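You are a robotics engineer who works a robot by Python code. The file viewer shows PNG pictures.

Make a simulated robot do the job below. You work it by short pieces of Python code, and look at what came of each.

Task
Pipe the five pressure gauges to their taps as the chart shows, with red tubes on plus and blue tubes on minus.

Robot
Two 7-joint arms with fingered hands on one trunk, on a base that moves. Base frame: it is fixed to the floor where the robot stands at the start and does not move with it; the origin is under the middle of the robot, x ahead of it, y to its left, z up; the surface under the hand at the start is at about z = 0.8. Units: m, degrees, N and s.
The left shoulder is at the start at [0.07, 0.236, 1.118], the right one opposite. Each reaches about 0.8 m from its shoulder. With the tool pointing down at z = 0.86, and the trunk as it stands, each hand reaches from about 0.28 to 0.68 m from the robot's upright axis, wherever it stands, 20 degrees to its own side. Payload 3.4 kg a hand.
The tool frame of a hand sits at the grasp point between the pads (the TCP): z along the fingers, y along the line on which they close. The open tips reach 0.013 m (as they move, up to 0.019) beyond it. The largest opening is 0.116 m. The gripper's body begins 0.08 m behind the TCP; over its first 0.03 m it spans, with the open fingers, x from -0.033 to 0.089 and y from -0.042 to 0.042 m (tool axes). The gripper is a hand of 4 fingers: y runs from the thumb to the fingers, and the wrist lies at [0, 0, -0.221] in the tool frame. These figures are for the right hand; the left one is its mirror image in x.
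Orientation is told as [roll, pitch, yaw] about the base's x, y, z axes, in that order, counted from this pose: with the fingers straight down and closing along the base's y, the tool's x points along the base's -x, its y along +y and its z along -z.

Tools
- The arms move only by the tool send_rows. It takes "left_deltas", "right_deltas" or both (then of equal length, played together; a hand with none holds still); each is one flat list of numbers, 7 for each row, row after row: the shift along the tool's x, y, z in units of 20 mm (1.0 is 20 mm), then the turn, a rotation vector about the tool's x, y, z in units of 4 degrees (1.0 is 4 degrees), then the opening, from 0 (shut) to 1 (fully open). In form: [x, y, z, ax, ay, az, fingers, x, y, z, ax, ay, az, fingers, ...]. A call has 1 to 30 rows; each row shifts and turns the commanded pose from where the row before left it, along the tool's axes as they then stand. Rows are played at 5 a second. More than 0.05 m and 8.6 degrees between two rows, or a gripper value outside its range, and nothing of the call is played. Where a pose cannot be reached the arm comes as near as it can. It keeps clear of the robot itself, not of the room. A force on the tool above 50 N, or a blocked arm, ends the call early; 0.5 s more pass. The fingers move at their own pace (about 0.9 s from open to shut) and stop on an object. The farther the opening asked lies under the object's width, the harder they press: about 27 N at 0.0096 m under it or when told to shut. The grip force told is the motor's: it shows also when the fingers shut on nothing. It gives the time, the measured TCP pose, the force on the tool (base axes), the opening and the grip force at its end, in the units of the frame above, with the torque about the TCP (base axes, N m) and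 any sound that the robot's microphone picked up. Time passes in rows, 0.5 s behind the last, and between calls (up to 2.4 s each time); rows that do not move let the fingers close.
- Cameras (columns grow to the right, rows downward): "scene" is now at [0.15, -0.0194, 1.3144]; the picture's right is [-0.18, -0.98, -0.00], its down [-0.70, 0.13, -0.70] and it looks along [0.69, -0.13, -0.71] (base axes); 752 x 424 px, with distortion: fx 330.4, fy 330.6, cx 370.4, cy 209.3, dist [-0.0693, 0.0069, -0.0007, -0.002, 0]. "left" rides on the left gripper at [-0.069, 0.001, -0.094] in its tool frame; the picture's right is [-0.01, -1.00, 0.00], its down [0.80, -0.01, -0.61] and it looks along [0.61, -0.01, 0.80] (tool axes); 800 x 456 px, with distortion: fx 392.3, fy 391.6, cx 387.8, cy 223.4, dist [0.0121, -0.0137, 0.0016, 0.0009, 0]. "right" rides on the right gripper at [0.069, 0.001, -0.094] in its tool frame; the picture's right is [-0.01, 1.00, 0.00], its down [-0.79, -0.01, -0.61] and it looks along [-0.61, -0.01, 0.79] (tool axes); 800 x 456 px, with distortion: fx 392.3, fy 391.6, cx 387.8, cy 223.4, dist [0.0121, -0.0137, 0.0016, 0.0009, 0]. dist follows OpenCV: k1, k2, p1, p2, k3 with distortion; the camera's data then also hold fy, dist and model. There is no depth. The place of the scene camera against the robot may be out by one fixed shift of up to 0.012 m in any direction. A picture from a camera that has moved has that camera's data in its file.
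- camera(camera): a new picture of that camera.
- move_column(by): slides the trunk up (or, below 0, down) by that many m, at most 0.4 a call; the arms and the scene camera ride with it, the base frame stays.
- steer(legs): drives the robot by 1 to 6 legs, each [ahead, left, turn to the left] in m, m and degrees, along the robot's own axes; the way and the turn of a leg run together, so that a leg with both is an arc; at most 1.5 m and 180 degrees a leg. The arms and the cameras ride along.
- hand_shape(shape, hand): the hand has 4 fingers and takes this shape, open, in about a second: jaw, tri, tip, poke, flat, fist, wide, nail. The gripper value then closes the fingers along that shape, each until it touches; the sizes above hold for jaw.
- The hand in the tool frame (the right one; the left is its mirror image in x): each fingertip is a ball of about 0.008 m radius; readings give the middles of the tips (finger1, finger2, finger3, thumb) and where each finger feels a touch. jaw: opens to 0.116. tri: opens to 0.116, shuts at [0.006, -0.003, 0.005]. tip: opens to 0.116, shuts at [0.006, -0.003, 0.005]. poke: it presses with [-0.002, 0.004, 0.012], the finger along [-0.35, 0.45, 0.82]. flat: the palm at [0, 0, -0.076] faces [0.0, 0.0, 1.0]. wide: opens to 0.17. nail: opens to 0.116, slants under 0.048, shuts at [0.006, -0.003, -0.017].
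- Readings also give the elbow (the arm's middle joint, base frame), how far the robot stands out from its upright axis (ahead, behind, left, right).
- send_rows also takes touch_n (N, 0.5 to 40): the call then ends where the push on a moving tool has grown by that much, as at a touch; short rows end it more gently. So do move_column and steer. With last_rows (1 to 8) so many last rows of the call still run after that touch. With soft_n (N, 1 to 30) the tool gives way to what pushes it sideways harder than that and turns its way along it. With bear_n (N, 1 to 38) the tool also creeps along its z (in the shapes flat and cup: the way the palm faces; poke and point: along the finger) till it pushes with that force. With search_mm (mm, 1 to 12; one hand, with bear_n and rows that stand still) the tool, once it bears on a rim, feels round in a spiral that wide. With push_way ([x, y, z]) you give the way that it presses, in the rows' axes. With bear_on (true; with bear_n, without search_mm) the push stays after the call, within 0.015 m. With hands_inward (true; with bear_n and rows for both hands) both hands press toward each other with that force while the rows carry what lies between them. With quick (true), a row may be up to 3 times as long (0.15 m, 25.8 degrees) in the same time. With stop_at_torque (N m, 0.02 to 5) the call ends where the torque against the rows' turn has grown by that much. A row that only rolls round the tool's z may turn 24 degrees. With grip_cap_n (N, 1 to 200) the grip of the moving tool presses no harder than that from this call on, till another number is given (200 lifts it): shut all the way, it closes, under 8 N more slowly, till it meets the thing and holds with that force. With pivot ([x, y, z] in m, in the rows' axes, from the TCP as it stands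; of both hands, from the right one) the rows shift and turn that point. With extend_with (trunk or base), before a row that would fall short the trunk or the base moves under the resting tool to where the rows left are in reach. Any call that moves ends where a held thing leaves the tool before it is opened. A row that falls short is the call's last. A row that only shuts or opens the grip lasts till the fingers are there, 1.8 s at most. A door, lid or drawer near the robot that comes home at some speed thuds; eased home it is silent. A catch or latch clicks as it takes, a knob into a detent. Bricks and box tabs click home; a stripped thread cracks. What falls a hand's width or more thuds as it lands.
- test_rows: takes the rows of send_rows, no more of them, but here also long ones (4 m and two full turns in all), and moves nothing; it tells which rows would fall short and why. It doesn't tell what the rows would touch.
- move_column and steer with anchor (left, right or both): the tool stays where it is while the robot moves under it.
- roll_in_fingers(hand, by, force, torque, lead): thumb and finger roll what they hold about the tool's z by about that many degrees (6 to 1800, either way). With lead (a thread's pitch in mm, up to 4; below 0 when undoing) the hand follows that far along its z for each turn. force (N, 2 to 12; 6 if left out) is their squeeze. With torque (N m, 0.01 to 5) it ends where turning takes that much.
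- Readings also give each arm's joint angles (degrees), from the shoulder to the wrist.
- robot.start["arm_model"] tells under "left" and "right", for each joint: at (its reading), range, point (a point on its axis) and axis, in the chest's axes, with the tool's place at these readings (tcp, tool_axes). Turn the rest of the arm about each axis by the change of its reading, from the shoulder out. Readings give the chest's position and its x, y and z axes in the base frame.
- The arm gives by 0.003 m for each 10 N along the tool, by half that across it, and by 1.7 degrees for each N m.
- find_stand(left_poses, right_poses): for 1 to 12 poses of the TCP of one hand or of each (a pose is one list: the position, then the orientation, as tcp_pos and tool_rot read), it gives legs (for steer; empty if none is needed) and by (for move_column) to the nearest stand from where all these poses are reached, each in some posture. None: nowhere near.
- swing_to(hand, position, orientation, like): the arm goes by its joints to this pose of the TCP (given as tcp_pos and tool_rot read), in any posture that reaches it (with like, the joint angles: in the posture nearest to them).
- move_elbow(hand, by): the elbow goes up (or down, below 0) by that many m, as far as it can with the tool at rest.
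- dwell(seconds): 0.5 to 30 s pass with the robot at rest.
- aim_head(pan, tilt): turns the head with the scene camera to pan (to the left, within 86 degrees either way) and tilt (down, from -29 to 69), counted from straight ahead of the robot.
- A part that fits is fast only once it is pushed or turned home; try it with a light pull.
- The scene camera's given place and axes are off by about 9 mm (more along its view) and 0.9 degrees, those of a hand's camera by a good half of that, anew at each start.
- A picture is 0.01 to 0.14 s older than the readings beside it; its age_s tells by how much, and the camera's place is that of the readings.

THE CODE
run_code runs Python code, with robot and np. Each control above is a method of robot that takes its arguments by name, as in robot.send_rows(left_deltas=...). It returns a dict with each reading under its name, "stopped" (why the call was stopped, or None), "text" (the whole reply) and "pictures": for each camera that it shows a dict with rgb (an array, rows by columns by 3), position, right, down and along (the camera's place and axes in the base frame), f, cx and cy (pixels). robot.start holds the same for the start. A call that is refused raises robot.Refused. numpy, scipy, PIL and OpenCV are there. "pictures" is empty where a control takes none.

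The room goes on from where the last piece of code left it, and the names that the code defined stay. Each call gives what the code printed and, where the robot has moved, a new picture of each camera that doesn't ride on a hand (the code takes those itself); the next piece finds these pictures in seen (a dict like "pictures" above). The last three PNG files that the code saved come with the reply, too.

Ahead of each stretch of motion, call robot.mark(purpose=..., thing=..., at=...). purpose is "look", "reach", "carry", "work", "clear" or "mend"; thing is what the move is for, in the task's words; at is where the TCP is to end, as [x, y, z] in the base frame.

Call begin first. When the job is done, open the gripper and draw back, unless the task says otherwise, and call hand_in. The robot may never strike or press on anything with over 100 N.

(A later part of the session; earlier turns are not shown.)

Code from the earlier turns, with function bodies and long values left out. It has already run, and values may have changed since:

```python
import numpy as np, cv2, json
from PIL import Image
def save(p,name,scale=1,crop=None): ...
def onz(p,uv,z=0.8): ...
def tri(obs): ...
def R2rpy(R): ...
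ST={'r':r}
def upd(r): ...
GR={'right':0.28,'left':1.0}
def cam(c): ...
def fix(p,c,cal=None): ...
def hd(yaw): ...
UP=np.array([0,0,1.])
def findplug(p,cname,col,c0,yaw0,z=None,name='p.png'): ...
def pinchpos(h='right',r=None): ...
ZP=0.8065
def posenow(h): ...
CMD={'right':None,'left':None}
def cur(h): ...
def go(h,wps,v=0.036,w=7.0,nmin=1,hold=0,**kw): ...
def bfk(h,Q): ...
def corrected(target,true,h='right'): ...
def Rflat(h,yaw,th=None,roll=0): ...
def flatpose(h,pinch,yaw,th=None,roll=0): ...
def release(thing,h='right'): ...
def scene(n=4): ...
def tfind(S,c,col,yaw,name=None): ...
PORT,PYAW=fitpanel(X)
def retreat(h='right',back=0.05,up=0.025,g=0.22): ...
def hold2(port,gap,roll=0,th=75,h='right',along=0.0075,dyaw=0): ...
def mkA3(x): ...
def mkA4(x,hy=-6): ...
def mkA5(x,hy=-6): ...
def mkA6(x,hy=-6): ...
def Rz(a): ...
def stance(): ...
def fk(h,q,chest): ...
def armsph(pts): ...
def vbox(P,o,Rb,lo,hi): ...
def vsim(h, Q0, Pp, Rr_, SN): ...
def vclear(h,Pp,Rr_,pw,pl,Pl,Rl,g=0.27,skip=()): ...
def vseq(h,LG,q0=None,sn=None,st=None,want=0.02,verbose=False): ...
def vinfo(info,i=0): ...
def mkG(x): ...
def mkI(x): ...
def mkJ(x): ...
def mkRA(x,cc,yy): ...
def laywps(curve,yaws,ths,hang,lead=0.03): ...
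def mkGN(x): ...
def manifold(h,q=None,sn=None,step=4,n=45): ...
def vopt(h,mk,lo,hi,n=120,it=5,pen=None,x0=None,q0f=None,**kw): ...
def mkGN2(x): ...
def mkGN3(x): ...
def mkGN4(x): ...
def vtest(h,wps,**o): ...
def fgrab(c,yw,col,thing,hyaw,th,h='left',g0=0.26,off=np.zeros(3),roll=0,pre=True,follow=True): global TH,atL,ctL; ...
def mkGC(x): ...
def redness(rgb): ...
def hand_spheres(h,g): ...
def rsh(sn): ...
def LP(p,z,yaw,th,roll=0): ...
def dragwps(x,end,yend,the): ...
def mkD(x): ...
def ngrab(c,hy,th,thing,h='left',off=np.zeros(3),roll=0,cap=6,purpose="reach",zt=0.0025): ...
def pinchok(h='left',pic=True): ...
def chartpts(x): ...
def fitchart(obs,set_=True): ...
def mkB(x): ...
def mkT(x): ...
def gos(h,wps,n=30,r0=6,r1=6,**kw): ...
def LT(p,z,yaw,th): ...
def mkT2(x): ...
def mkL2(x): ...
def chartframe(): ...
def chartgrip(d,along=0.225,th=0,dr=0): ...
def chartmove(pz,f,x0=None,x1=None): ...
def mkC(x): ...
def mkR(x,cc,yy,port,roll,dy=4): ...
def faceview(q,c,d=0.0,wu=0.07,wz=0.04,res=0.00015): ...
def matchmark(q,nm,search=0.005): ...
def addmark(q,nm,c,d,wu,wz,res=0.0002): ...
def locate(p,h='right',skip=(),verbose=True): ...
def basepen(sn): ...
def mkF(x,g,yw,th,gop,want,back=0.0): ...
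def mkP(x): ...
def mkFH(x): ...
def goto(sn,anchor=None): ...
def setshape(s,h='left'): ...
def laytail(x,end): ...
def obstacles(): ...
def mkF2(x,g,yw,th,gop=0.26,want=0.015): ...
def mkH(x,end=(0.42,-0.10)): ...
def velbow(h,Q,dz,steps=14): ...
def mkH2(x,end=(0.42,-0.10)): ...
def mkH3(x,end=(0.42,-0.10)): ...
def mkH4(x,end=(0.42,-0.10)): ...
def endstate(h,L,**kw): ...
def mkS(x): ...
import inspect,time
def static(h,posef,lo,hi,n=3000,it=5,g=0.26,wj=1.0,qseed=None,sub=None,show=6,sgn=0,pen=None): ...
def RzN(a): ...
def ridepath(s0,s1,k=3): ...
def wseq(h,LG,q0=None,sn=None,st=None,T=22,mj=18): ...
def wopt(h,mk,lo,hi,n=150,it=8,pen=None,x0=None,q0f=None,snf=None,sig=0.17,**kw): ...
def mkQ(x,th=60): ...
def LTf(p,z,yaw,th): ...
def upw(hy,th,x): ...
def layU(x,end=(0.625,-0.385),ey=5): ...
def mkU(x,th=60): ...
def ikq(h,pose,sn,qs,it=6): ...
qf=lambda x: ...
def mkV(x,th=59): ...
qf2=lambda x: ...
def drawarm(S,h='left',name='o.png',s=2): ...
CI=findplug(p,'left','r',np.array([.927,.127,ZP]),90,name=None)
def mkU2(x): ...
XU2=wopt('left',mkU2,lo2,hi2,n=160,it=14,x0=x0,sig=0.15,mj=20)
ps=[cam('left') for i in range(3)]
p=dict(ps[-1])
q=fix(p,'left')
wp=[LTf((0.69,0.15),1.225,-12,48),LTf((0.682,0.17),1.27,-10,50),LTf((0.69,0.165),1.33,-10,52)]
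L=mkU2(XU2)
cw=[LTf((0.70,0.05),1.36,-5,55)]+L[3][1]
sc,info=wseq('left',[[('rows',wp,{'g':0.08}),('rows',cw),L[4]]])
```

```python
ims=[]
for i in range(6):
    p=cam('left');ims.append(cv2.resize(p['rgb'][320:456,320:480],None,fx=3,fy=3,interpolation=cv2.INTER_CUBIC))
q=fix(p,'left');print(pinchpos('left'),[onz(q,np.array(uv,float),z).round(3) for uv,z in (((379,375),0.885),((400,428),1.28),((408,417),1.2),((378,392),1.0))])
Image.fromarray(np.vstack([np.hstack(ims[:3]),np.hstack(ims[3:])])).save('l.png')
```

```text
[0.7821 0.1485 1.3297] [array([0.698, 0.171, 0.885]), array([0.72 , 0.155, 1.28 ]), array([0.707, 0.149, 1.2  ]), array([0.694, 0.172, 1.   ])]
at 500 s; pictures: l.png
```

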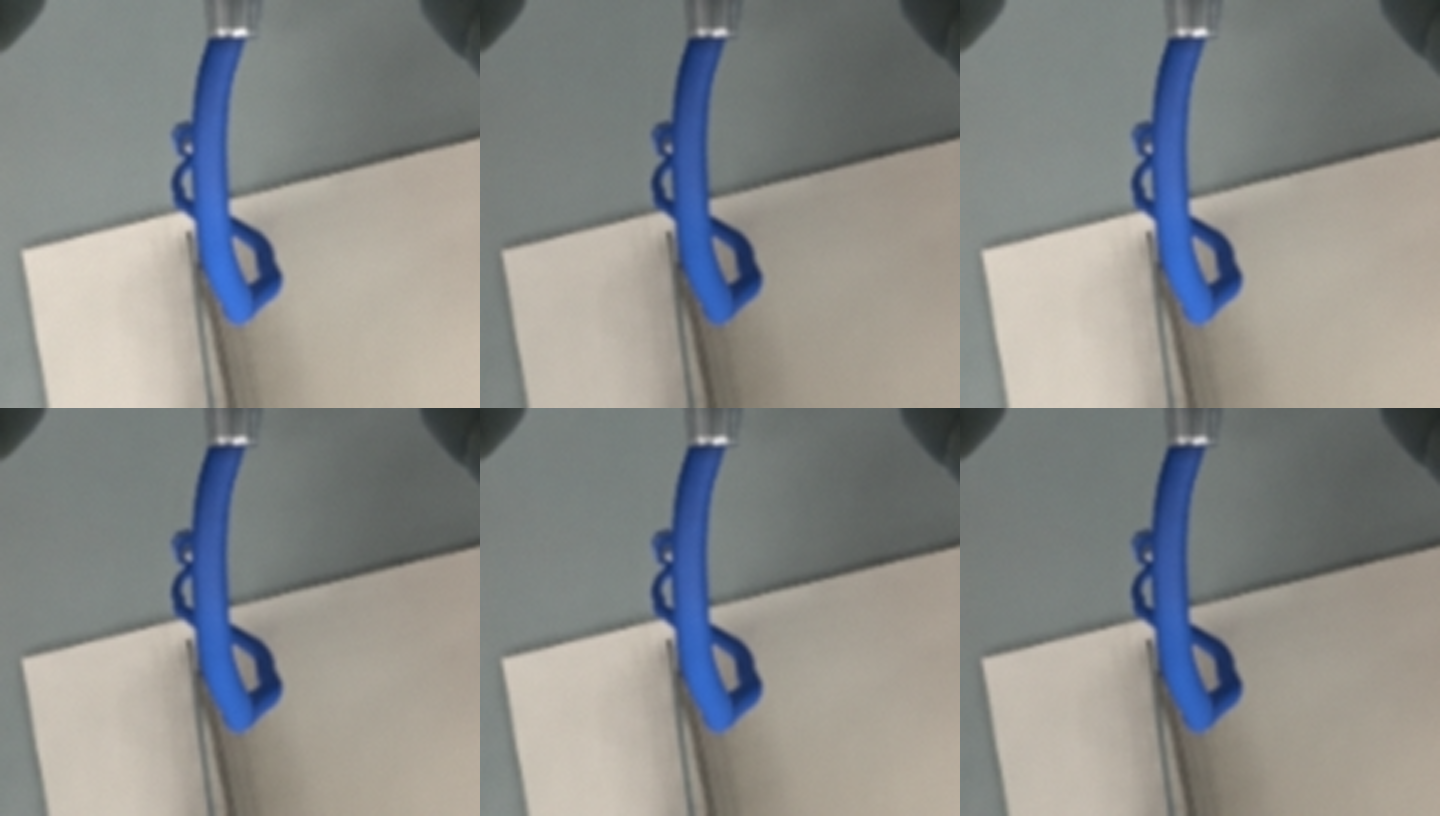

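```python
HF=0.083
def layU(x,end=(0.635,-0.392),ey=0):
    return [LTf((0.672,-0.298),1.272,x[0],x[1]),LTf((0.595,-0.298),1.20,x[2],x[3]),LTf((0.52,-0.305),1.11,x[4],x[5]),LTf((0.49,-0.35),1.0,x[6],x[7]),LP((end[0]-0.025,end[1]-0.005),0.89,ey,58),LP(end,0.81,ey,60)]
def mkU3(x):
    return [('rows',[LTf((0.695,0.04),1.36,x[0],x[1]),LTf((0.69,-0.10),1.37,x[2],x[3]),LTf((0.68,-0.21),1.365,(x[2]+x[4])/2,(x[3]+x[5])/2),LTf((0.673,-0.295),1.30,x[4],x[5])],{'g':0.08}),
      ('rows',layU(x[4:12],ey=x[12]),{'g':0.2,'want':0.012})]
XU3=wopt('left',mkU3,[-40,48,-40,48,-40,48,-35,48,-30,48,-25,50,-12],[15,62,15,62,15,62,15,75,20,75,20,70,8],n=150,it=10,x0=[-5,55,-5,56,-12,58,-12,65,-13,59,-12,59,-3],mj=20)
```

```text
score -2.8 x [-21.728, 54.941, -15.909, 59.668, -0.969, 59.921, -16.936, 60.364, -21.66, 49.696, -9.392, 52.816, -2.336]
  marg 22 err 0.0000 spd 7 len 13 [127, 22, -99, 72, -116, 88, -18] {}
  marg 19 err 0.0000 spd 10 len 16 [81, -3, -127, 71, -144, 81, 38] {}
at 500 s; pictures: none, as the robot has not moved
```

```python
XU3=np.array([-12,54,-12,57,-12,58,-17,57,-20,51,-10,53,-2.]);L=mkU3(XU3);sc,info=wseq('left',[L]);vinfo(info)
if vtest('left',L[0][1],g=0.08):
    r=gos('left',L[0][1],n=30,r0=7,r1=7);pinchok('left');S=scene(2);save(S,'s.png',2)
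```

```text
marg 22 err 0.0000 spd 5 len 13 [125, 25, -95, 74, -113, 82, -27] {}
  marg 18 err 0.0000 spd 9 len 15 [81, -3, -126, 71, -145, 82, 38] {}
  marg 22 err 0.0000 spd 5 len 13 [125, 25, -95, 74, -113, 82, -27] {}
15 ['every row is in reach']
left t 506.7 p [0.7593, -0.3147, 1.317] rot [0.3, -57.8, -12.4] F [0.7, -0.4, -0.9] w 0.0029 gf 27.0 q [126.7, 25.8, -96.1, 74.1, -112.8, 82.3, -27.4] stop None ['left_touch: [-, [0.0188, 0.0053, 0.0048], [0.0192, -0.0084, 0.0061], -]']
pinch width 0.0218 contact offset mm [-0.   0.2  0.9]
at 508 s; pictures: scene, l.png, s.png
```

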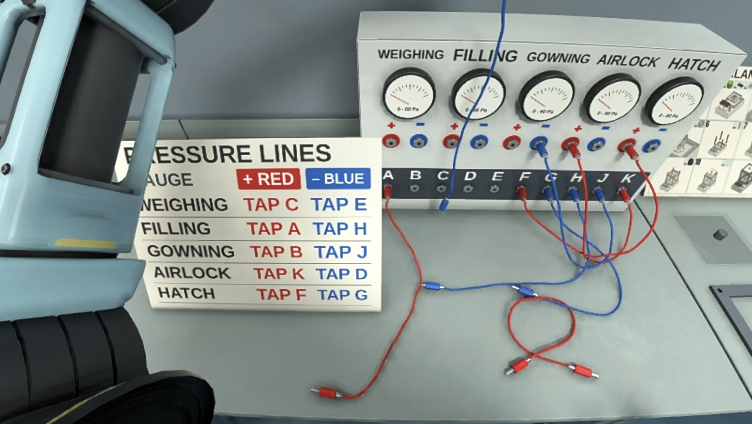

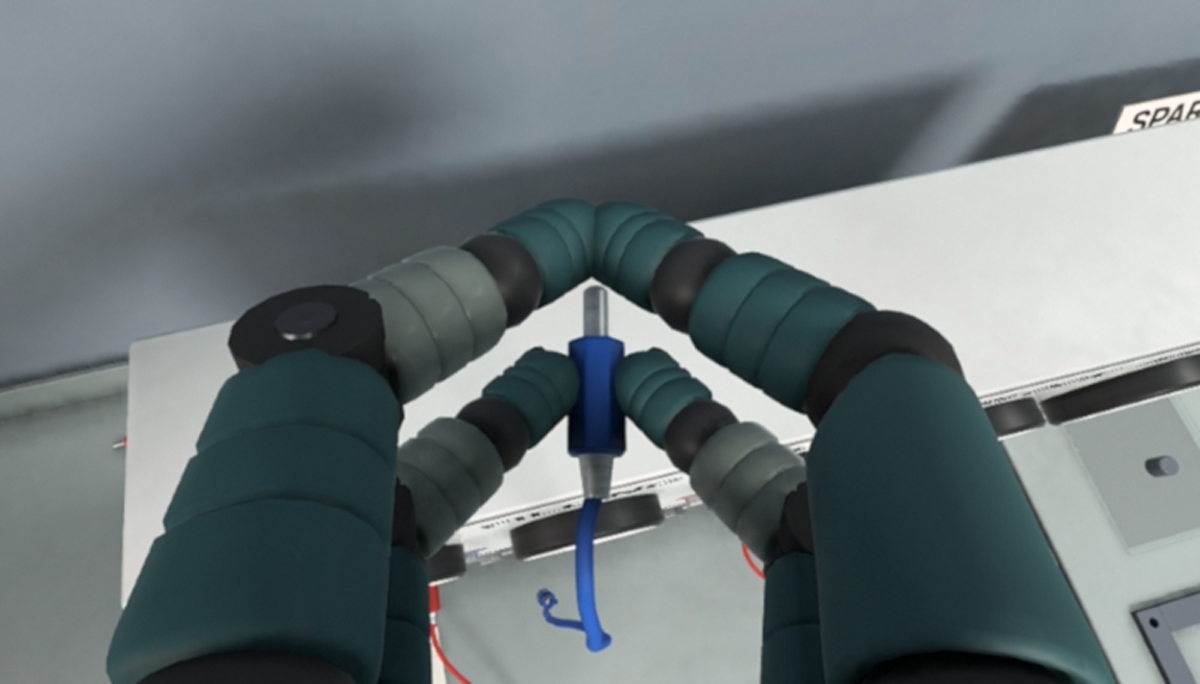

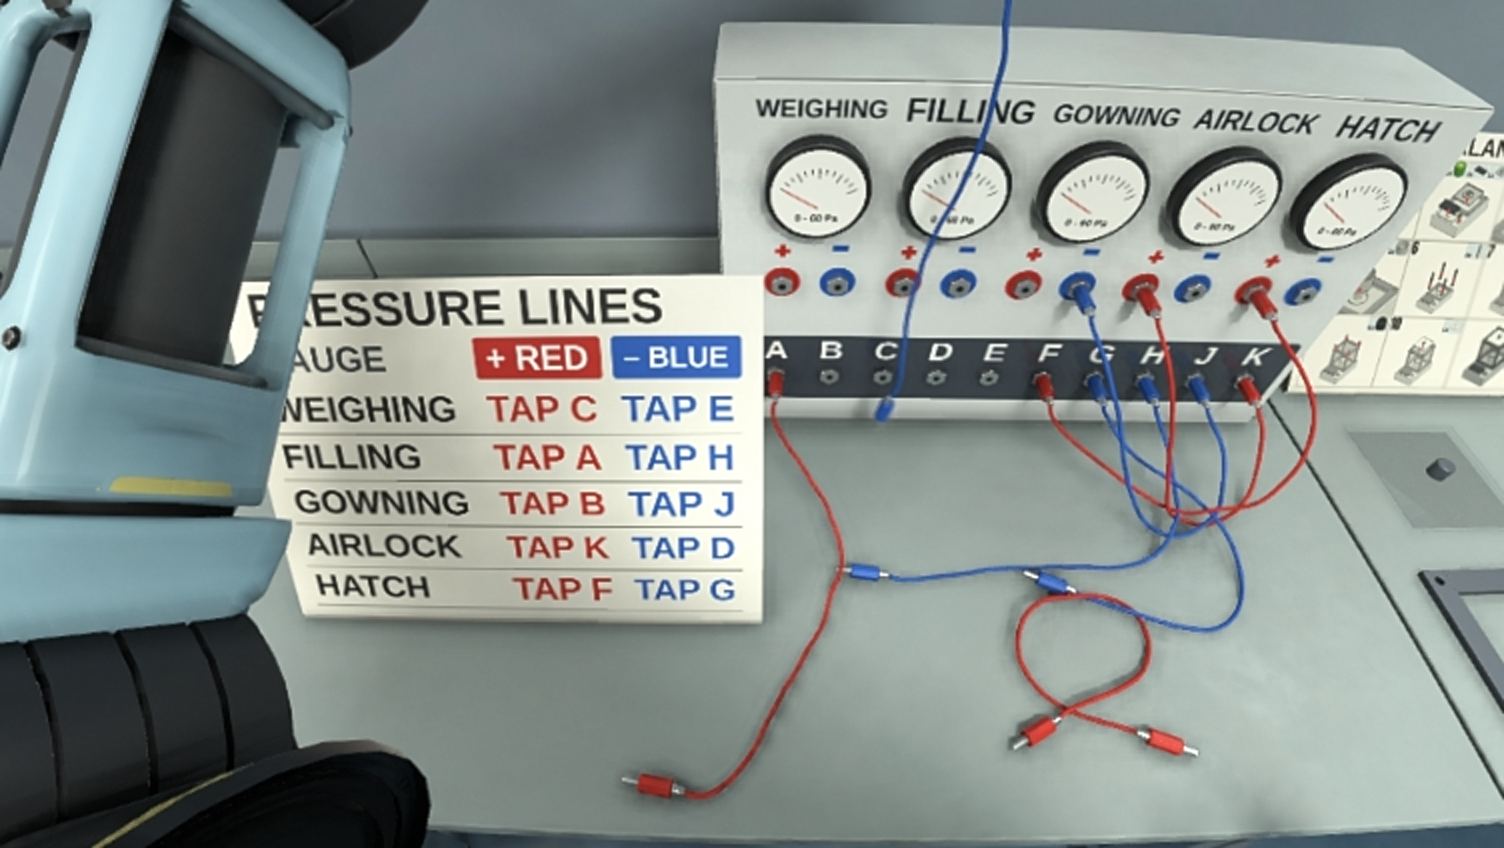

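```python
S=scene(2); p=cam('left'); save(S,'s.png',5,(400,160,500,240)); save(p,'l.png',5,(320,360,440,456))
print(tri([(fix(S,'scene'),np.array([442,204.5])),(fix(p,'left'),np.array([364,400.]))]),pinchpos('left'))
```

```text
(array([ 0.6893, -0.2758,  0.8729]), [0.0057, 0.0057]) [ 0.7535 -0.3134  1.2983]
at 510 s; pictures: s.png, l.png
```

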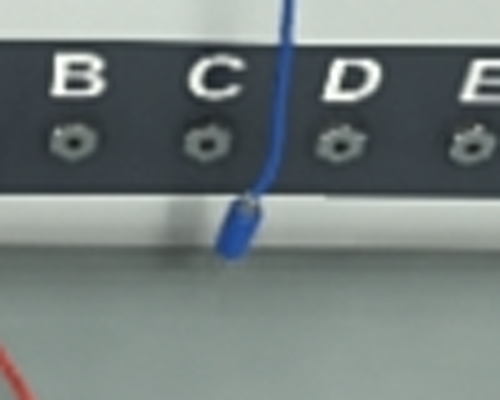

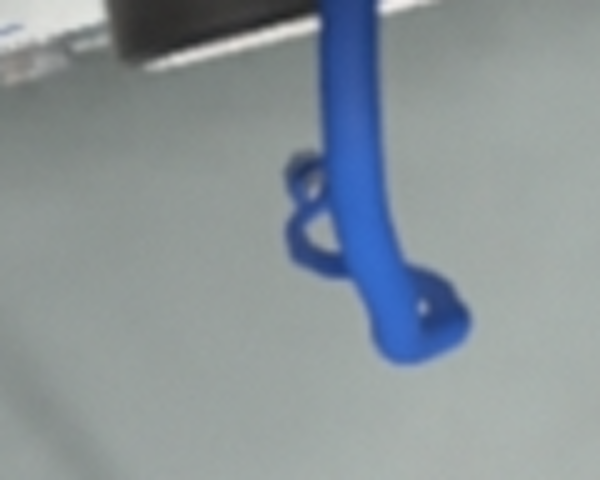

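```python
wp=[LTf((0.665,-0.308),1.257,-12,58),LTf((0.592,-0.303),1.185,-17,57),LTf((0.52,-0.305),1.095,-20,51),LTf((0.49,-0.345),1.0,-10,53)]
sc,info=wseq('left',[[('rows',wp,{'g':0.08}),('rows',L[1][1][-2:])]]);vinfo(info)
if vtest('left',wp,g=0.08):
    r=gos('left',wp,n=22,r0=4,r1=3);pinchok('left');S=scene(2);save(S,'s.png',2)
```

```text
marg 21 err 0.0000 spd 9 len 10 [107, 15, -109, 111, -128, 93, 27] {}
  marg 19 err 0.0000 spd 7 len 5 [82, -2, -126, 73, -144, 82, 38] {}
  marg 21 err 0.0000 spd 8 len 10 [107, 15, -109, 111, -128, 93, 27] {}
12 ['every row is in reach']
left t 515.1 p [0.5778, -0.3622, 1.0176] rot [0.0, -53.0, -9.9] F [0.7, -0.3, 0.3] w 0.0029 gf 26.9 q [107.8, 15.3, -109.3, 111.8, -127.5, 93.6, 27.7] stop None ['left_touch: [-, [0.0188, 0.0049, 0.0043], [0.0191, -0.0078, 0.0041], -]']
pinch width 0.0218 contact offset mm [-0.1  0.3 -0.3]
at 515 s; pictures: scene, l.png, s.png
```

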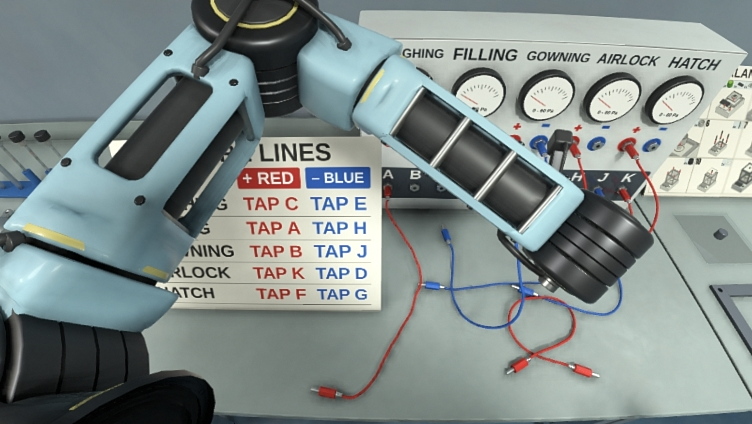

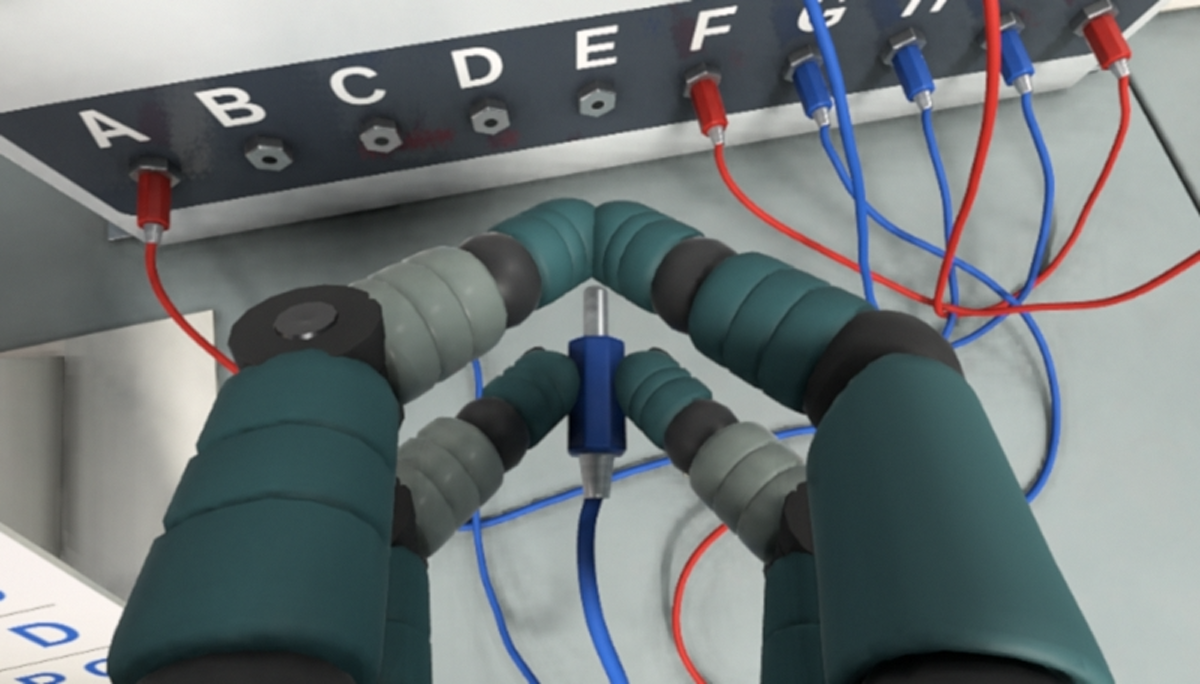

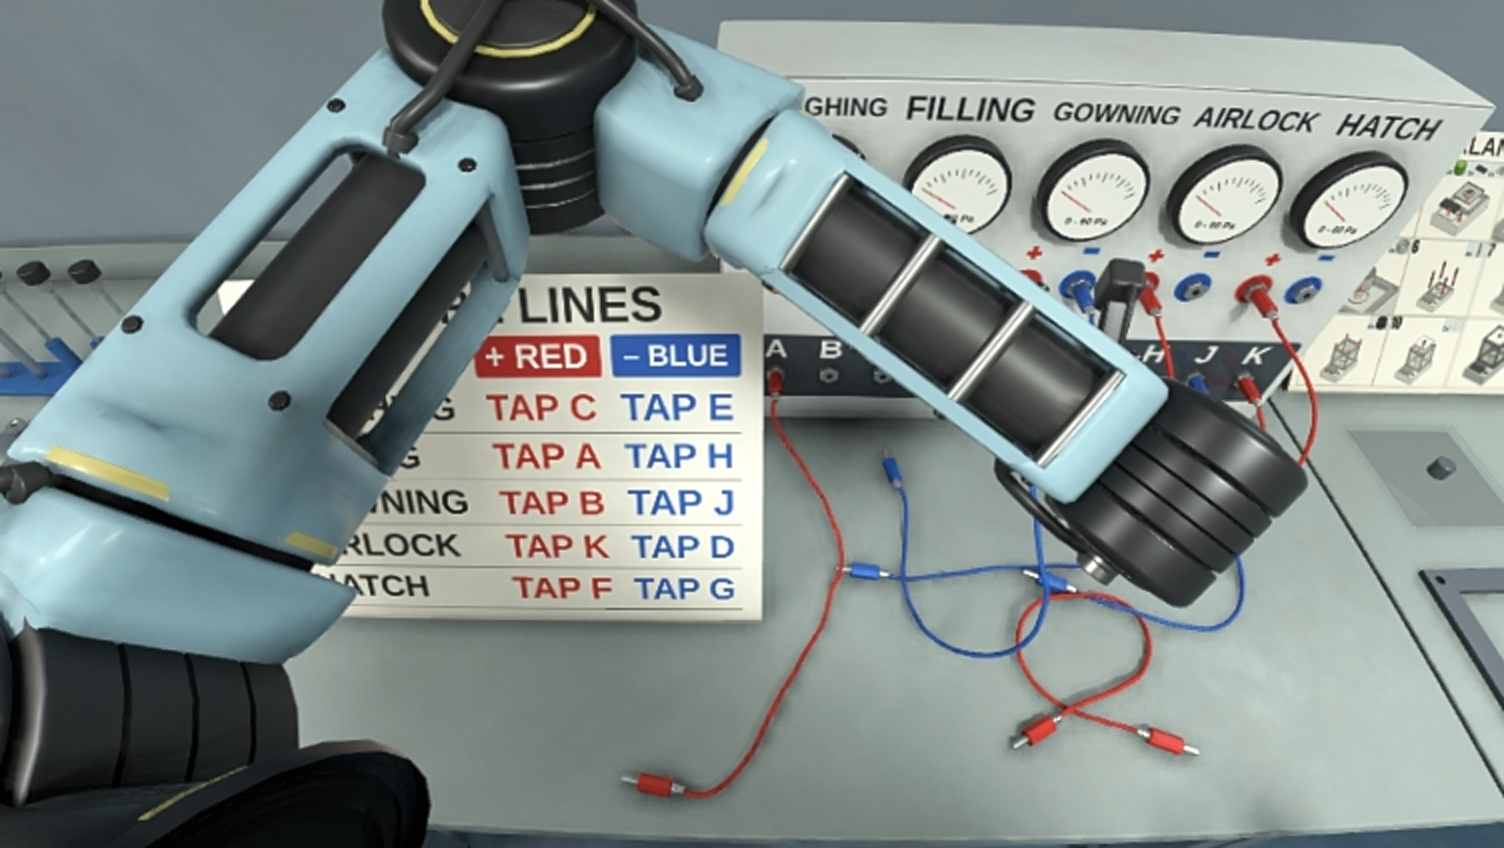

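```python
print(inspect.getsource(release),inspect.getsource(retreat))
end=(0.645,-0.395)
wp=[LP((0.618,-0.392),0.89,-3,58),LP(end,0.822,-2,60)]
if vtest('left',wp+[LP(end,0.808,-2,60)],g=0.2):
    robot.mark(purpose="carry",thing="blue tube",at=list(LP(end,0.809,-2,60)[0]))
    r=gos('left',wp,n=11,r0=2,r1=4);tr=posenow('left')
    r=go('left',[corrected(LP(end,0.8095,-2,60),tr,'left')],v=0.004,touch_n=2.5);print(pinchpos('left'));pinchok('left');S=scene(2);save(S,'s.png',2)
```

```text
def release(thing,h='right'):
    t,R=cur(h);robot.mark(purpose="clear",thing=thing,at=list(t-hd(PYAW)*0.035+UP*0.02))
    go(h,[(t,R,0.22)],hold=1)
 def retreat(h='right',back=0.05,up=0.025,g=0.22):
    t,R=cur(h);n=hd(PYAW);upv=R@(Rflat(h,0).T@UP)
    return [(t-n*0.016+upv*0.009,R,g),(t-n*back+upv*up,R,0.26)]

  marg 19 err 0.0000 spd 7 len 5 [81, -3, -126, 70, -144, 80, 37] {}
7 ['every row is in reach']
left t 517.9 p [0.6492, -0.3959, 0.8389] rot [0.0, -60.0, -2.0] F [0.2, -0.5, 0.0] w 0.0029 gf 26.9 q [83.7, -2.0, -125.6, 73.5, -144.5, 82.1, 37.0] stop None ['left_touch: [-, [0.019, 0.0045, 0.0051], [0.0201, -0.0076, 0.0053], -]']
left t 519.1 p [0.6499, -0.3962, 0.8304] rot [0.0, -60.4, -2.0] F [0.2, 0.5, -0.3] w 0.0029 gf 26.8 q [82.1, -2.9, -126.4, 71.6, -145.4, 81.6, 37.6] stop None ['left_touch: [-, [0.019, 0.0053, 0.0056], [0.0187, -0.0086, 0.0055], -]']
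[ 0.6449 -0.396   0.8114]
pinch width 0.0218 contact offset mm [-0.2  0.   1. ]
at 519 s; pictures: scene, l.png, s.png
```

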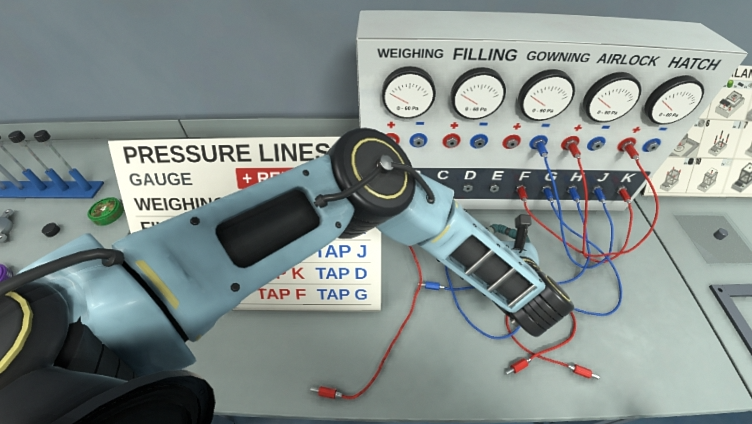

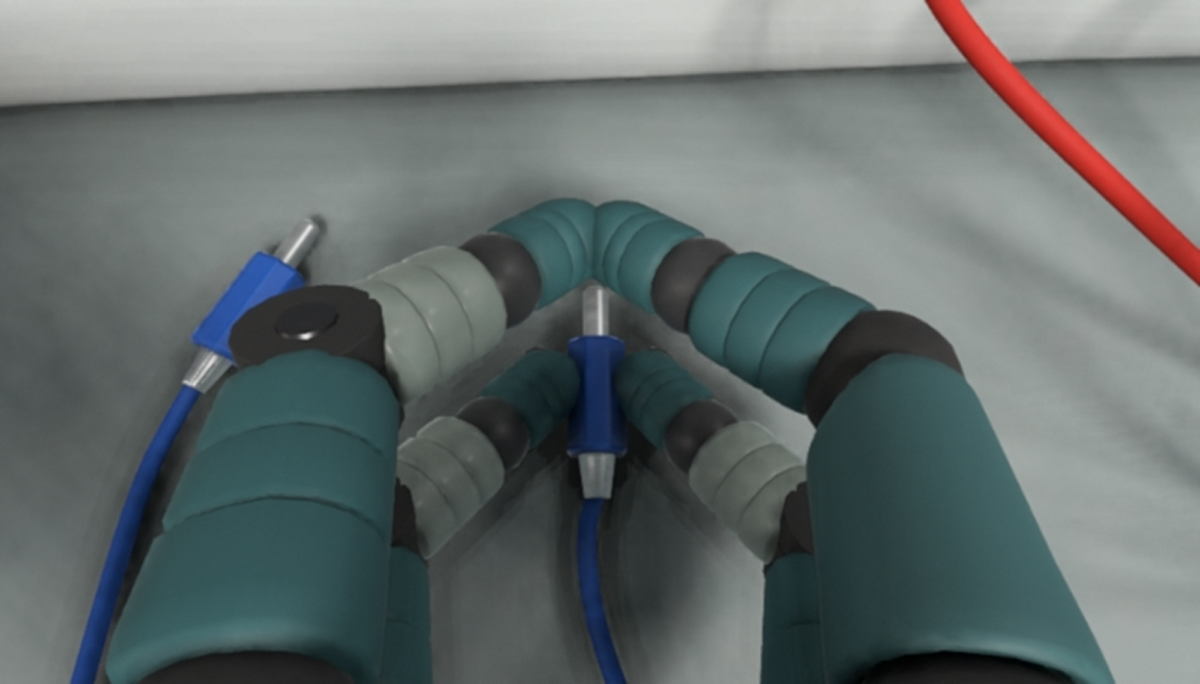

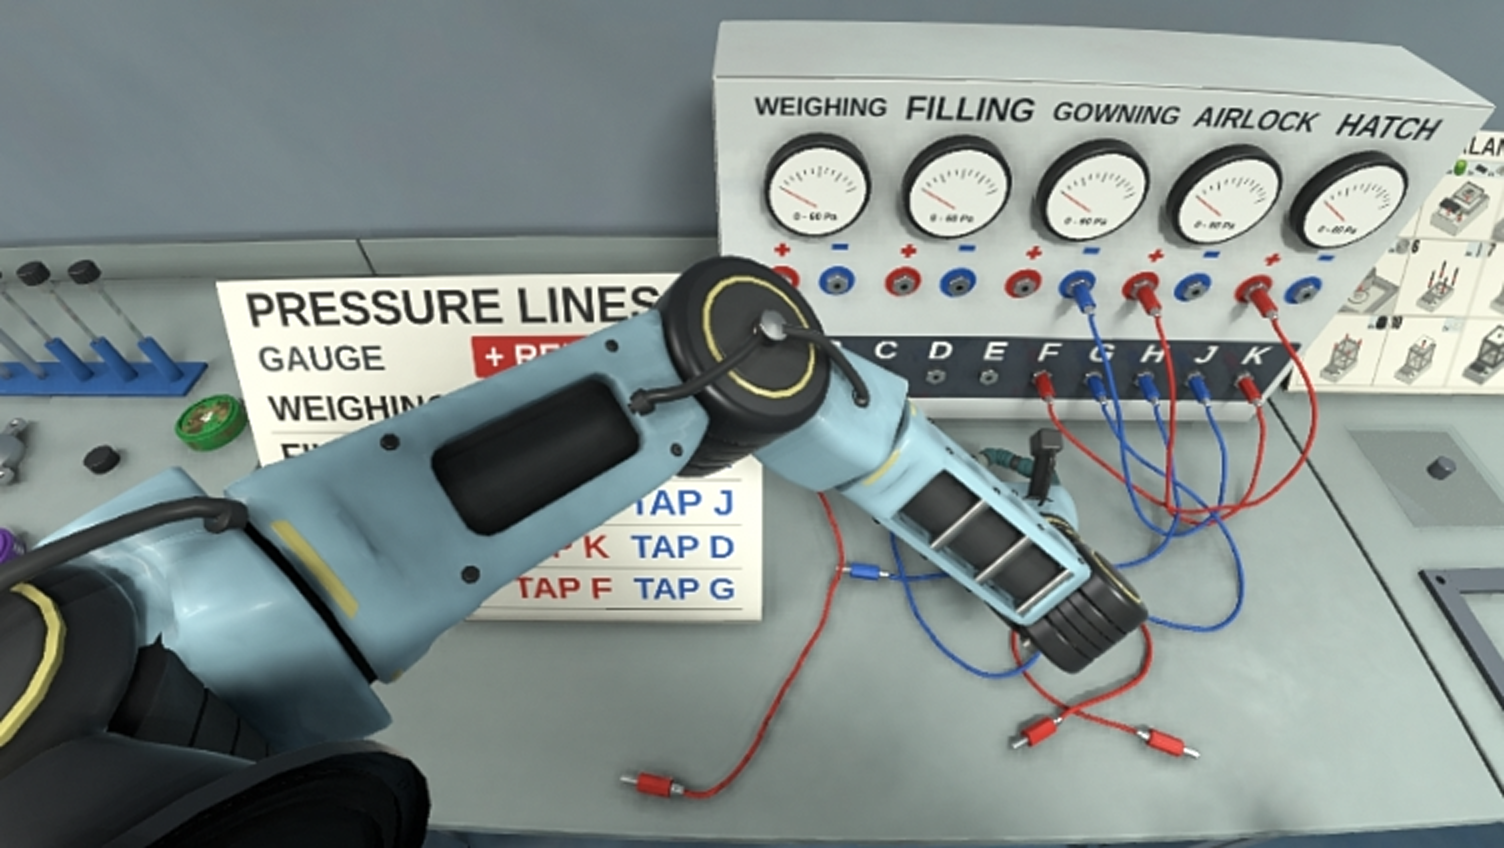

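```python
ci,yi=CI
for nm,lo_,hi_ in (('fwd',76,95),('rev',-85,-66)):
  for sg in (1,-1):
    print(nm,sg);static('left',lambda x:LP(ci[:2]+[-x[5],0],ZP+.0015,x[4],60),[0.15,-0.35,1.0,-50,lo_,0],[0.34,0.06,1.5,10,hi_,0.008],n=1200,show=2,sgn=sg,g=0.3,pen=lambda x:x[5]*600+abs((x[4]-yi+90)%180-90)*.25)
```

```text
fwd 1
30.5 [0.242, -0.203, 1.244, -46.801, 76.0, 0.007] [53, 73, -108, 66, -131, 77, 54] m 32 {'panel': 0.015, 'wall': 0.023, 'upstand': 0.015} elbow [0.7  0.03 1.17]
30.5 [0.258, -0.187, 1.23, -45.656, 76.297, 0.008] [58, 75, -110, 74, -132, 83, 56] m 31 {'panel': 0.015, 'wall': 0.023, 'upstand': 0.015} elbow [0.71 0.06 1.17]
fwd -1
29.7 [0.26, -0.123, 1.259, -33.056, 77.377, 0.006] [64, 41, -118, 50, 55, -86, -128] m 29 {'panel': 0.016, 'wall': 0.022, 'chart': 0.025, 'upstand': 0.013} elbow [0.7  0.06 1.15]
29.5 [0.241, -0.134, 1.217, -41.073, 77.557, 0.006] [64, 61, -108, 65, 49, -90, -129] m 25 {'panel': 0.016, 'wall': 0.021, 'chart': 0.019, 'upstand': 0.012} elbow [0.7  0.08 1.14]
rev 1
34.2 [0.216, -0.015, 1.117, -50.0, -66.0, 0.008] [-28, 112, -58, 77, 67, 65, 126] m 35 {'wall': 0.027, 'chart': 0.023, 'upstand': 0.019} elbow [0.67 0.22 1.18]
34.2 [0.237, -0.003, 1.105, -45.332, -66.0, 0.008] [-27, 117, -51, 86, 66, 59, 124] m 29 {'wall': 0.027, 'chart': 0.025, 'upstand': 0.019} elbow [0.68 0.25 1.19]
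rev -1
34.0 [0.224, 0.037, 1.142, -25.479, -66.0, 0.008] [28, 61, -38, 70, 128, -42, 13] m 35 {'wall': 0.027, 'upstand': 0.018} elbow [0.57 0.39 1.02]
34.0 [0.199, 0.025, 1.045, -19.718, -66.0, 0.008] [51, 56, -47, 65, 119, -52, 26] m 45 {'wall': 0.027, 'chart': 0.027, 'upstand': 0.018} elbow [0.55 0.38 0.95]
at 519 s; pictures: none, as the robot has not moved
```

```python
t,R=cur('left');P1=pinchpos('left');wp=[(t-0.002*UP,R,0.0),(t-0.002*UP,R,0.22)]
up=[LP(P1[:2]+[-0.005,0.002],0.845,-2,59)+(0.24,),LP((0.615,-0.34),0.98,0,55)+(0.3,),LP((0.62,-0.27),1.13,5,52)+(0.3,)]
sc,info=wseq('left',[[('rows',up,{'g':0.3})]]);vinfo(info)
robot.mark(purpose="clear",thing="blue tube",at=list(up[-1][0]))
go('left',wp,nmin=3,hold=1);p=cam('left')
go('left',up);S=scene();save(S,'s.png',2);p2=cam('left');save(p2,'l.png',1.5)
ch1=findplug(p,'left','b',np.array([.655,-.31,ZP]),0,name=None);ch2=findplug(p,'left','b',np.array([.643,-.396,ZP]),-2,name=None)
tfind(S,ch1[0],'b',ch1[1]);tfind(S,ch2[0],'b',ch2[1])
```

```text
marg 10 err 0.0000 spd 7 len 9 [120, 30, -100, 112, -112, 104, 17] {}
left t 520.7 p [0.649, -0.3955, 0.827] rot [0.0, -60.4, -2.0] F [-0.3, -0.1, 0.7] w 0.0273 gf 0.0 q [81.8, -3.1, -126.5, 71.1, -145.5, 81.4, 37.6] stop None []
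left t 523.4 p [0.6269, -0.2688, 1.149] rot [0.4, -52.0, 4.6] F [-0.3, 0.2, -0.1] w 0.0348 gf 0.0 q [124.5, 29.5, -104.3, 112.7, -109.7, 101.7, 19.0] stop None []
code22:25: RuntimeWarning: Mean of empty slice.
  return x,round(float(M[ins].mean()),2)
numpy/_core/_methods.py:144: RuntimeWarning: invalid value encountered in scalar divide
  ret = ret.dtype.type(ret / rcount)
plug [ 0.6382 -0.3144  0.8065] -1.1 fill nan
plug [ 0.6438 -0.3956  0.8065] 5.9 fill 0.93
plug [ 0.6629 -0.31    0.8065] -24.1 fill 0.91
plug [ 0.6398 -0.3955  0.8065] 10.2 fill 0.8
at 523 s; pictures: scene, s.png, l.png
```

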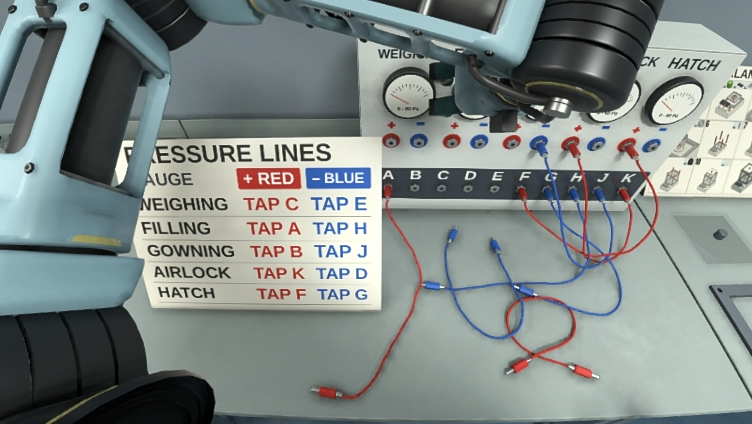

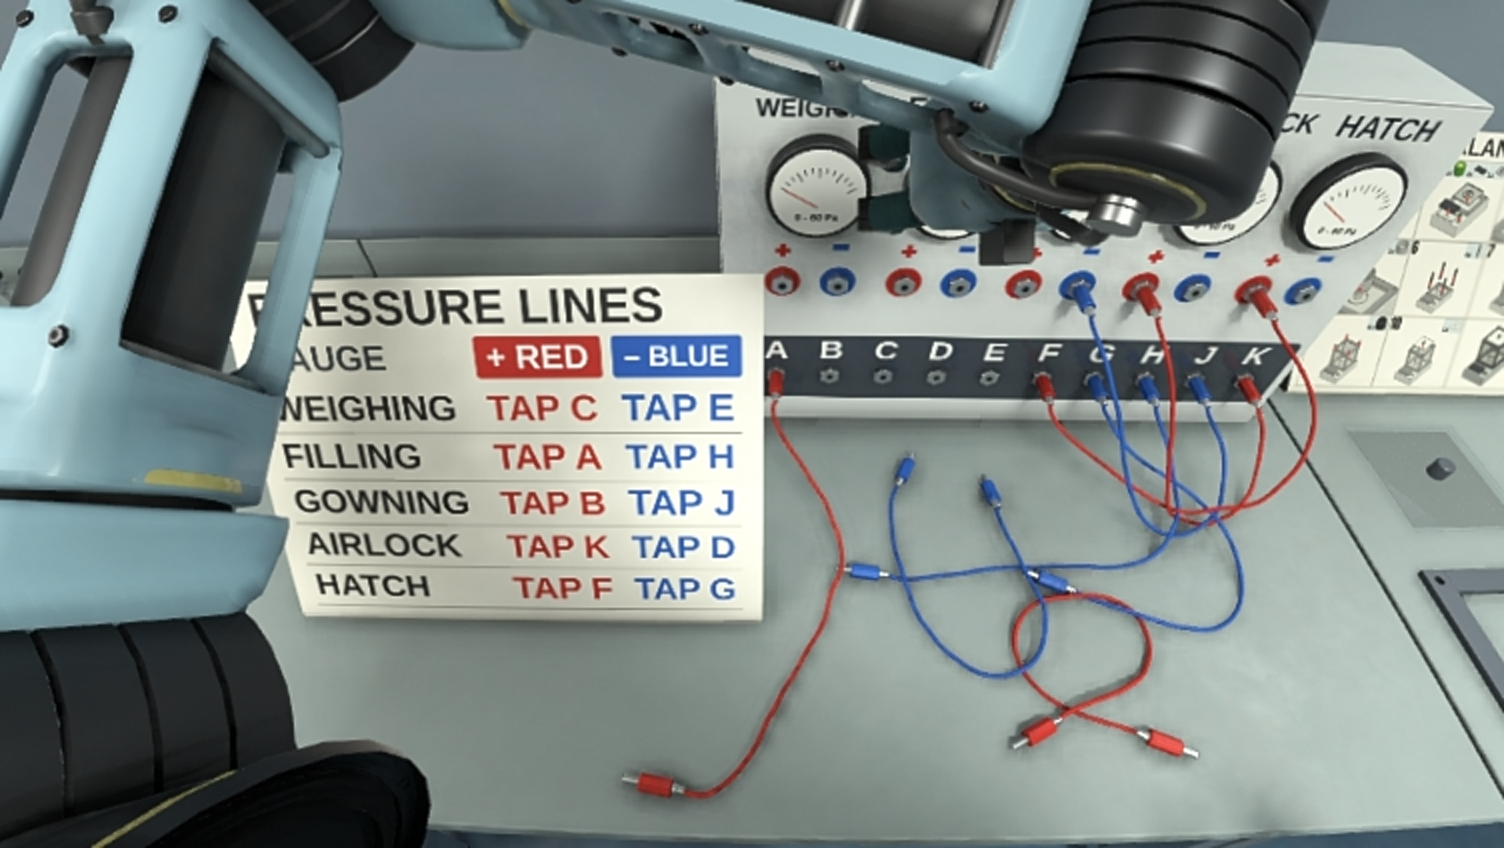

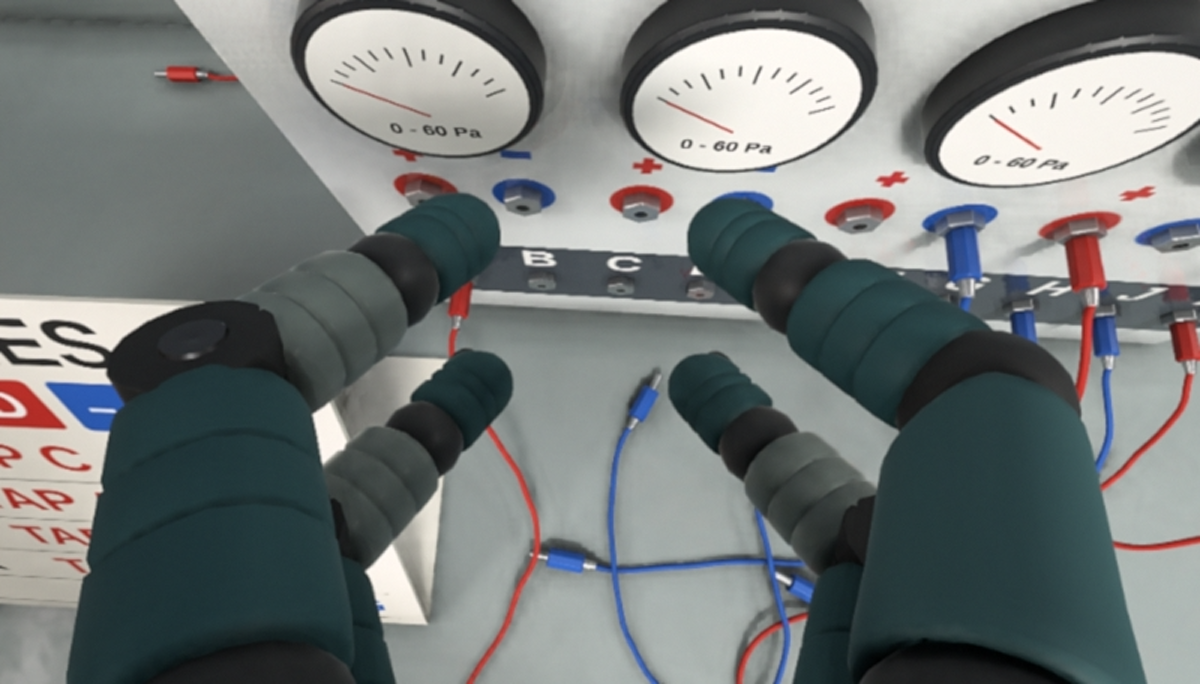

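```python
J6S=0;TH=70
ch1=findplug(p2,'left','b',np.array([.663,-.31,ZP]),-24,name=None)
RP=lambda p,z,yaw,th=None,roll=0:flatpose('right',[p[0],p[1],z],yaw,th,roll)
def pickw(c,hy): return [RP(c[:2]-0.012*hd(hy)[:2],ZP+0.05,hy),RP(c[:2]-0.006*hd(hy)[:2],ZP+.0015,hy)]
def insw(port,roll): return [hold2(port,0.022,roll,TH),hold2(port,-0.0133,roll,TH)]
def backw(port,roll,b=0.05,u=0.025):
    t,R=hold2(port,-0.0133,roll,TH);upv=R@(Rflat('right',0).T@UP);return [(t-hd(PYAW)*b+upv*u,R)]
def mkW(x):
    return [('to',x[:4]),('rows',[RP(x[4:6],0.95,x[6],x[7])]+pickw(ch1[0],-10),{'want':0.008,'g':0.25}),
      ('rows',[RP(ch1[0],ZP+0.035,-10)]+insw('D',x[8]),{'want':0.004,'g':0.05}),
      ('rows',backw('D',x[8])+pickw(ch2[0],4),{'want':0.004,'g':0.25}),
      ('rows',[RP(ch2[0]-[.01,0,0],ZP+0.04,4),RP((0.595,-0.42),0.97,x[9],x[10]),RP((0.615,-0.52),1.02,x[11],x[12])]+insw('U7',0),{'want':0.004,'g':0.05})]
XW=wopt('right',mkW,[.1,-.35,1.15,-25, .5,-.45,-15,55, 0, -15,55,-10,60],[.25,-.05,1.42,20, .64,-.3,50,80, 30, 25,80,15,80],n=140,it=9,x0=[.2,-.2,1.33,0,.58,-.38,10,70,10,5,70,3,70],pen=lambda x:x[8]*.1,mj=20)
```

```text
plug [ 0.6648 -0.3106  0.8065] -24.2 fill 0.98
score -5.2 x [0.126, -0.162, 1.339, 5.415, 0.587, -0.45, 24.349, 71.345, 0.0, 16.25, 69.442, 10.951, 80.0]
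  marg 17 err 0.0000 spd 0 len 12 [33, 108, -94, 126, -144, -50, -76] {}
  marg 20 err 0.0000 spd 15 len 11 [31, 25, -92, 67, -40, -68, -143] {'table': 0.02}
  marg 22 err 0.0000 spd 13 len 3 [40, 41, -92, 81, -40, -52, -147] {'panel': 0.005, 'table': 0.027}
  marg 20 err 0.0000 spd 15 len 5 [31, 45, -98, 77, -56, -55, -129] {'panel': 0.014, 'table': 0.02}
  marg 23 err 0.0000 spd 14 len 11 [48, 78, -90, 95, -49, -29, -131] {'panel': 0.005, 'gauges': 0.005}
at 523 s; pictures: none, as the robot has not moved
```

```python
GI=ci[:2]+[-0.006,-0.001]
def mkI2(x):
    hy=x[4]
    return [('rows',[LP(GI,ZP+0.004,hy,60),LP(GI+[-0.004,0.002],ZP+0.05,hy,58),LP((x[5],x[6]),x[7],x[8],x[9])],{'g':0.3,'want':0.013}),
      ('anch',x[10:14],{'g':0.08}),
      ('rows',[LTf((0.85,0.04),1.24,x[14],x[15]),LTf((0.84,0.04),1.32,x[14],x[15])]),
      ('rows',[LTf((0.73,0.0),1.35,x[16],x[17]),LTf((0.69,-0.10),1.37,x[18],x[19]),LTf((0.68,-0.21),1.365,(x[18]+x[20])/2,(x[19]+x[21])/2),LTf((0.673,-0.28),1.30,x[20],x[21])]),
      ('rows',[LTf((0.665,-0.28),1.257,x[20],x[21]),LTf((0.592,-0.28),1.185,x[22],x[23]),LTf((0.52,-0.29),1.095,x[22],x[23]),LTf((0.49,-0.33),1.0,-8,54),LP((0.60,-0.38),0.89,-3,58),LP((0.62,-0.385),0.81,-2,60)],{'g':0.2,'want':0.012})]
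qsI=[55,73,-108,68,-131,79,54]
qfI=lambda x:ikq('left',LP(GI,ZP+.0015,x[4],60),x[:4],np.array(qsI)+np.array([-.3,1,0,0,0,0,0])*x[24],3)
loI=[.15,-.3,1.12,-50,76, .85,.08,.98,30,45, .06,-.3,1.12,-40, -10,48, -25,48,-25,48,-25,48,-25,48, -30];hiI=[.33,-.05,1.35,-20,82, .92,.22,1.12,85,70, .2,-.1,1.35,-10, 70,65, 40,62,20,62,15,62,15,65, 30]
x0=[.25,-.19,1.235,-46,78,.89,.14,1.06,65,52,.1,-.16,1.2,-29,35,52,5,55,-10,57,-12,58,-17,55,0]
t0=time.time();XI=wopt('left',mkI2,loI,hiI,n=150,it=12,x0=x0,q0f=qfI,snf=lambda x:x[:4],pen=lambda x:basepen(x[:4])*3000+(80-x[4])*.3,sig=0.14,mj=20);print(qfI(XI).round(),time.time()-t0)
sc,info=wseq('left',[mkI2(XI)],q0=qfI(XI),sn=XI[:4]);qhI=info[0][4][0]
for sn in (stance(),XW[:4],[0.23,-0.44,1.335,0]): p_,R_,pts,_=fk('left',qhI,np.array(sn));print(np.round(sn,2),p_.round(2),pts[3].round(2),pts[5].round(2))
```

```text
score -8.0 x [0.279, -0.234, 1.23, -27.884, 78.609, 0.92, 0.159, 1.057, 56.271, 46.595, 0.099, -0.113, 1.188, -31.161, 29.451, 55.558, -18.767, 60.482, -21.937, 54.242, -18.1, 55.997, -18.63, 50.107, -30.0]
  marg 22 err 0.0000 spd 10 len 6 [98, 97, -98, 105, -137, 92, 1] {'panel': 0.017, 'wall': 0.021, 'chart': 0.024, 'upstand': 0.016}
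  marg 22 err 0.0000 spd 0 len 9 [98, 51, -98, 42, -131, 83, -9] {'wall': 0.029}
  marg 28 err 0.0000 spd 8 len 7 [123, 43, -93, 44, -133, 86, -41] {'wall': 0.03}
  marg 26 err 0.0000 spd 15 len 15 [120, 26, -89, 72, -115, 82, -32] {}
  marg 16 err 0.0000 spd 9 len 15 [75, -6, -122, 62, -147, 83, 34] {}
[  66.   54. -113.   63. -134.   85.   49.] 89.48361015319824
[  0.1   -0.16   1.18 -28.8 ] [0.75 0.23 1.02] [0.4  0.26 1.17] [0.66 0.1  1.17]
[ 0.13 -0.16  1.34  5.41] [0.45 0.53 1.18] [0.14 0.35 1.33] [0.44 0.37 1.34]
[ 0.23 -0.44  1.34  0.  ] [0.61 0.22 1.18] [0.29 0.07 1.33] [0.6  0.06 1.33]
at 523 s; pictures: none, as the robot has not moved
```

```python
def swing(h,q1,g=None,need=0.03):
    q0=np.array(ST['r'][h+'_joint angles']);QQ=np.array([q0+(np.array(q1)-q0)*s for s in np.linspace(0,1,25)])
    x,R,pl,_=bfk(h,QQ);sn=stance();D=Rz(sn[3]);C=vclear(h,x@D.T+sn[:3],D@R,pl@D.T+sn[:3],pl,x,R,GR[h]);C={k:round(float(v.min()),3) for k,v in C.items()};print({k:v for k,v in C.items() if v<0.08})
    if min(C.values())<need: print('NOT SWUNG');return False
    p_,R_,_,_=fk(h,np.array(q1,float),sn)
    r=upd(robot.swing_to(hand=h,position=[float(v) for v in p_],orientation=[float(v) for v in R2rpy(R_)],like=[float(v) for v in q1]));CMD[h]=None;print(r['stopped'],r[h+'_joint angles']);return not r['stopped']
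def ridechk(sn,need=0.025):
    ok=basepen(sn)==0
    for h in ('left','right'):
        sc,info=wseq(h,[[('to',sn)]]);C={k:round(float(v[0]),3) for k,v in info[0][5].items() if v[0]<0.06 and k!='self'};print(h,C);ok&=min(list(C.values())+[1])>=need
    return ok
SW=np.array([0.13,-0.16,1.335,5])
if ridechk(SW):
    robot.mark(purpose="reach",thing="blue tube",at=list(RP(ch1[0],ZP,-10)[0]))
    if goto(SW):
        robot.mark(purpose="clear",thing="left hand out of the way",at=list(fk('left',qhI,stance())[0]));swing('left',qhI)
        upd(robot.aim_head(pan=-24,tilt=55))
```

```text
left {}
right {}
column None 2.6000000000000227
steer None 4.800000000000068 []
stance [ 0.13  -0.16   1.332  5.4  ]
{}
None [101.3, 97.7, -101.2, 106.0, -138.3, 92.1, 1.4]
at 533 s; pictures: scene
```

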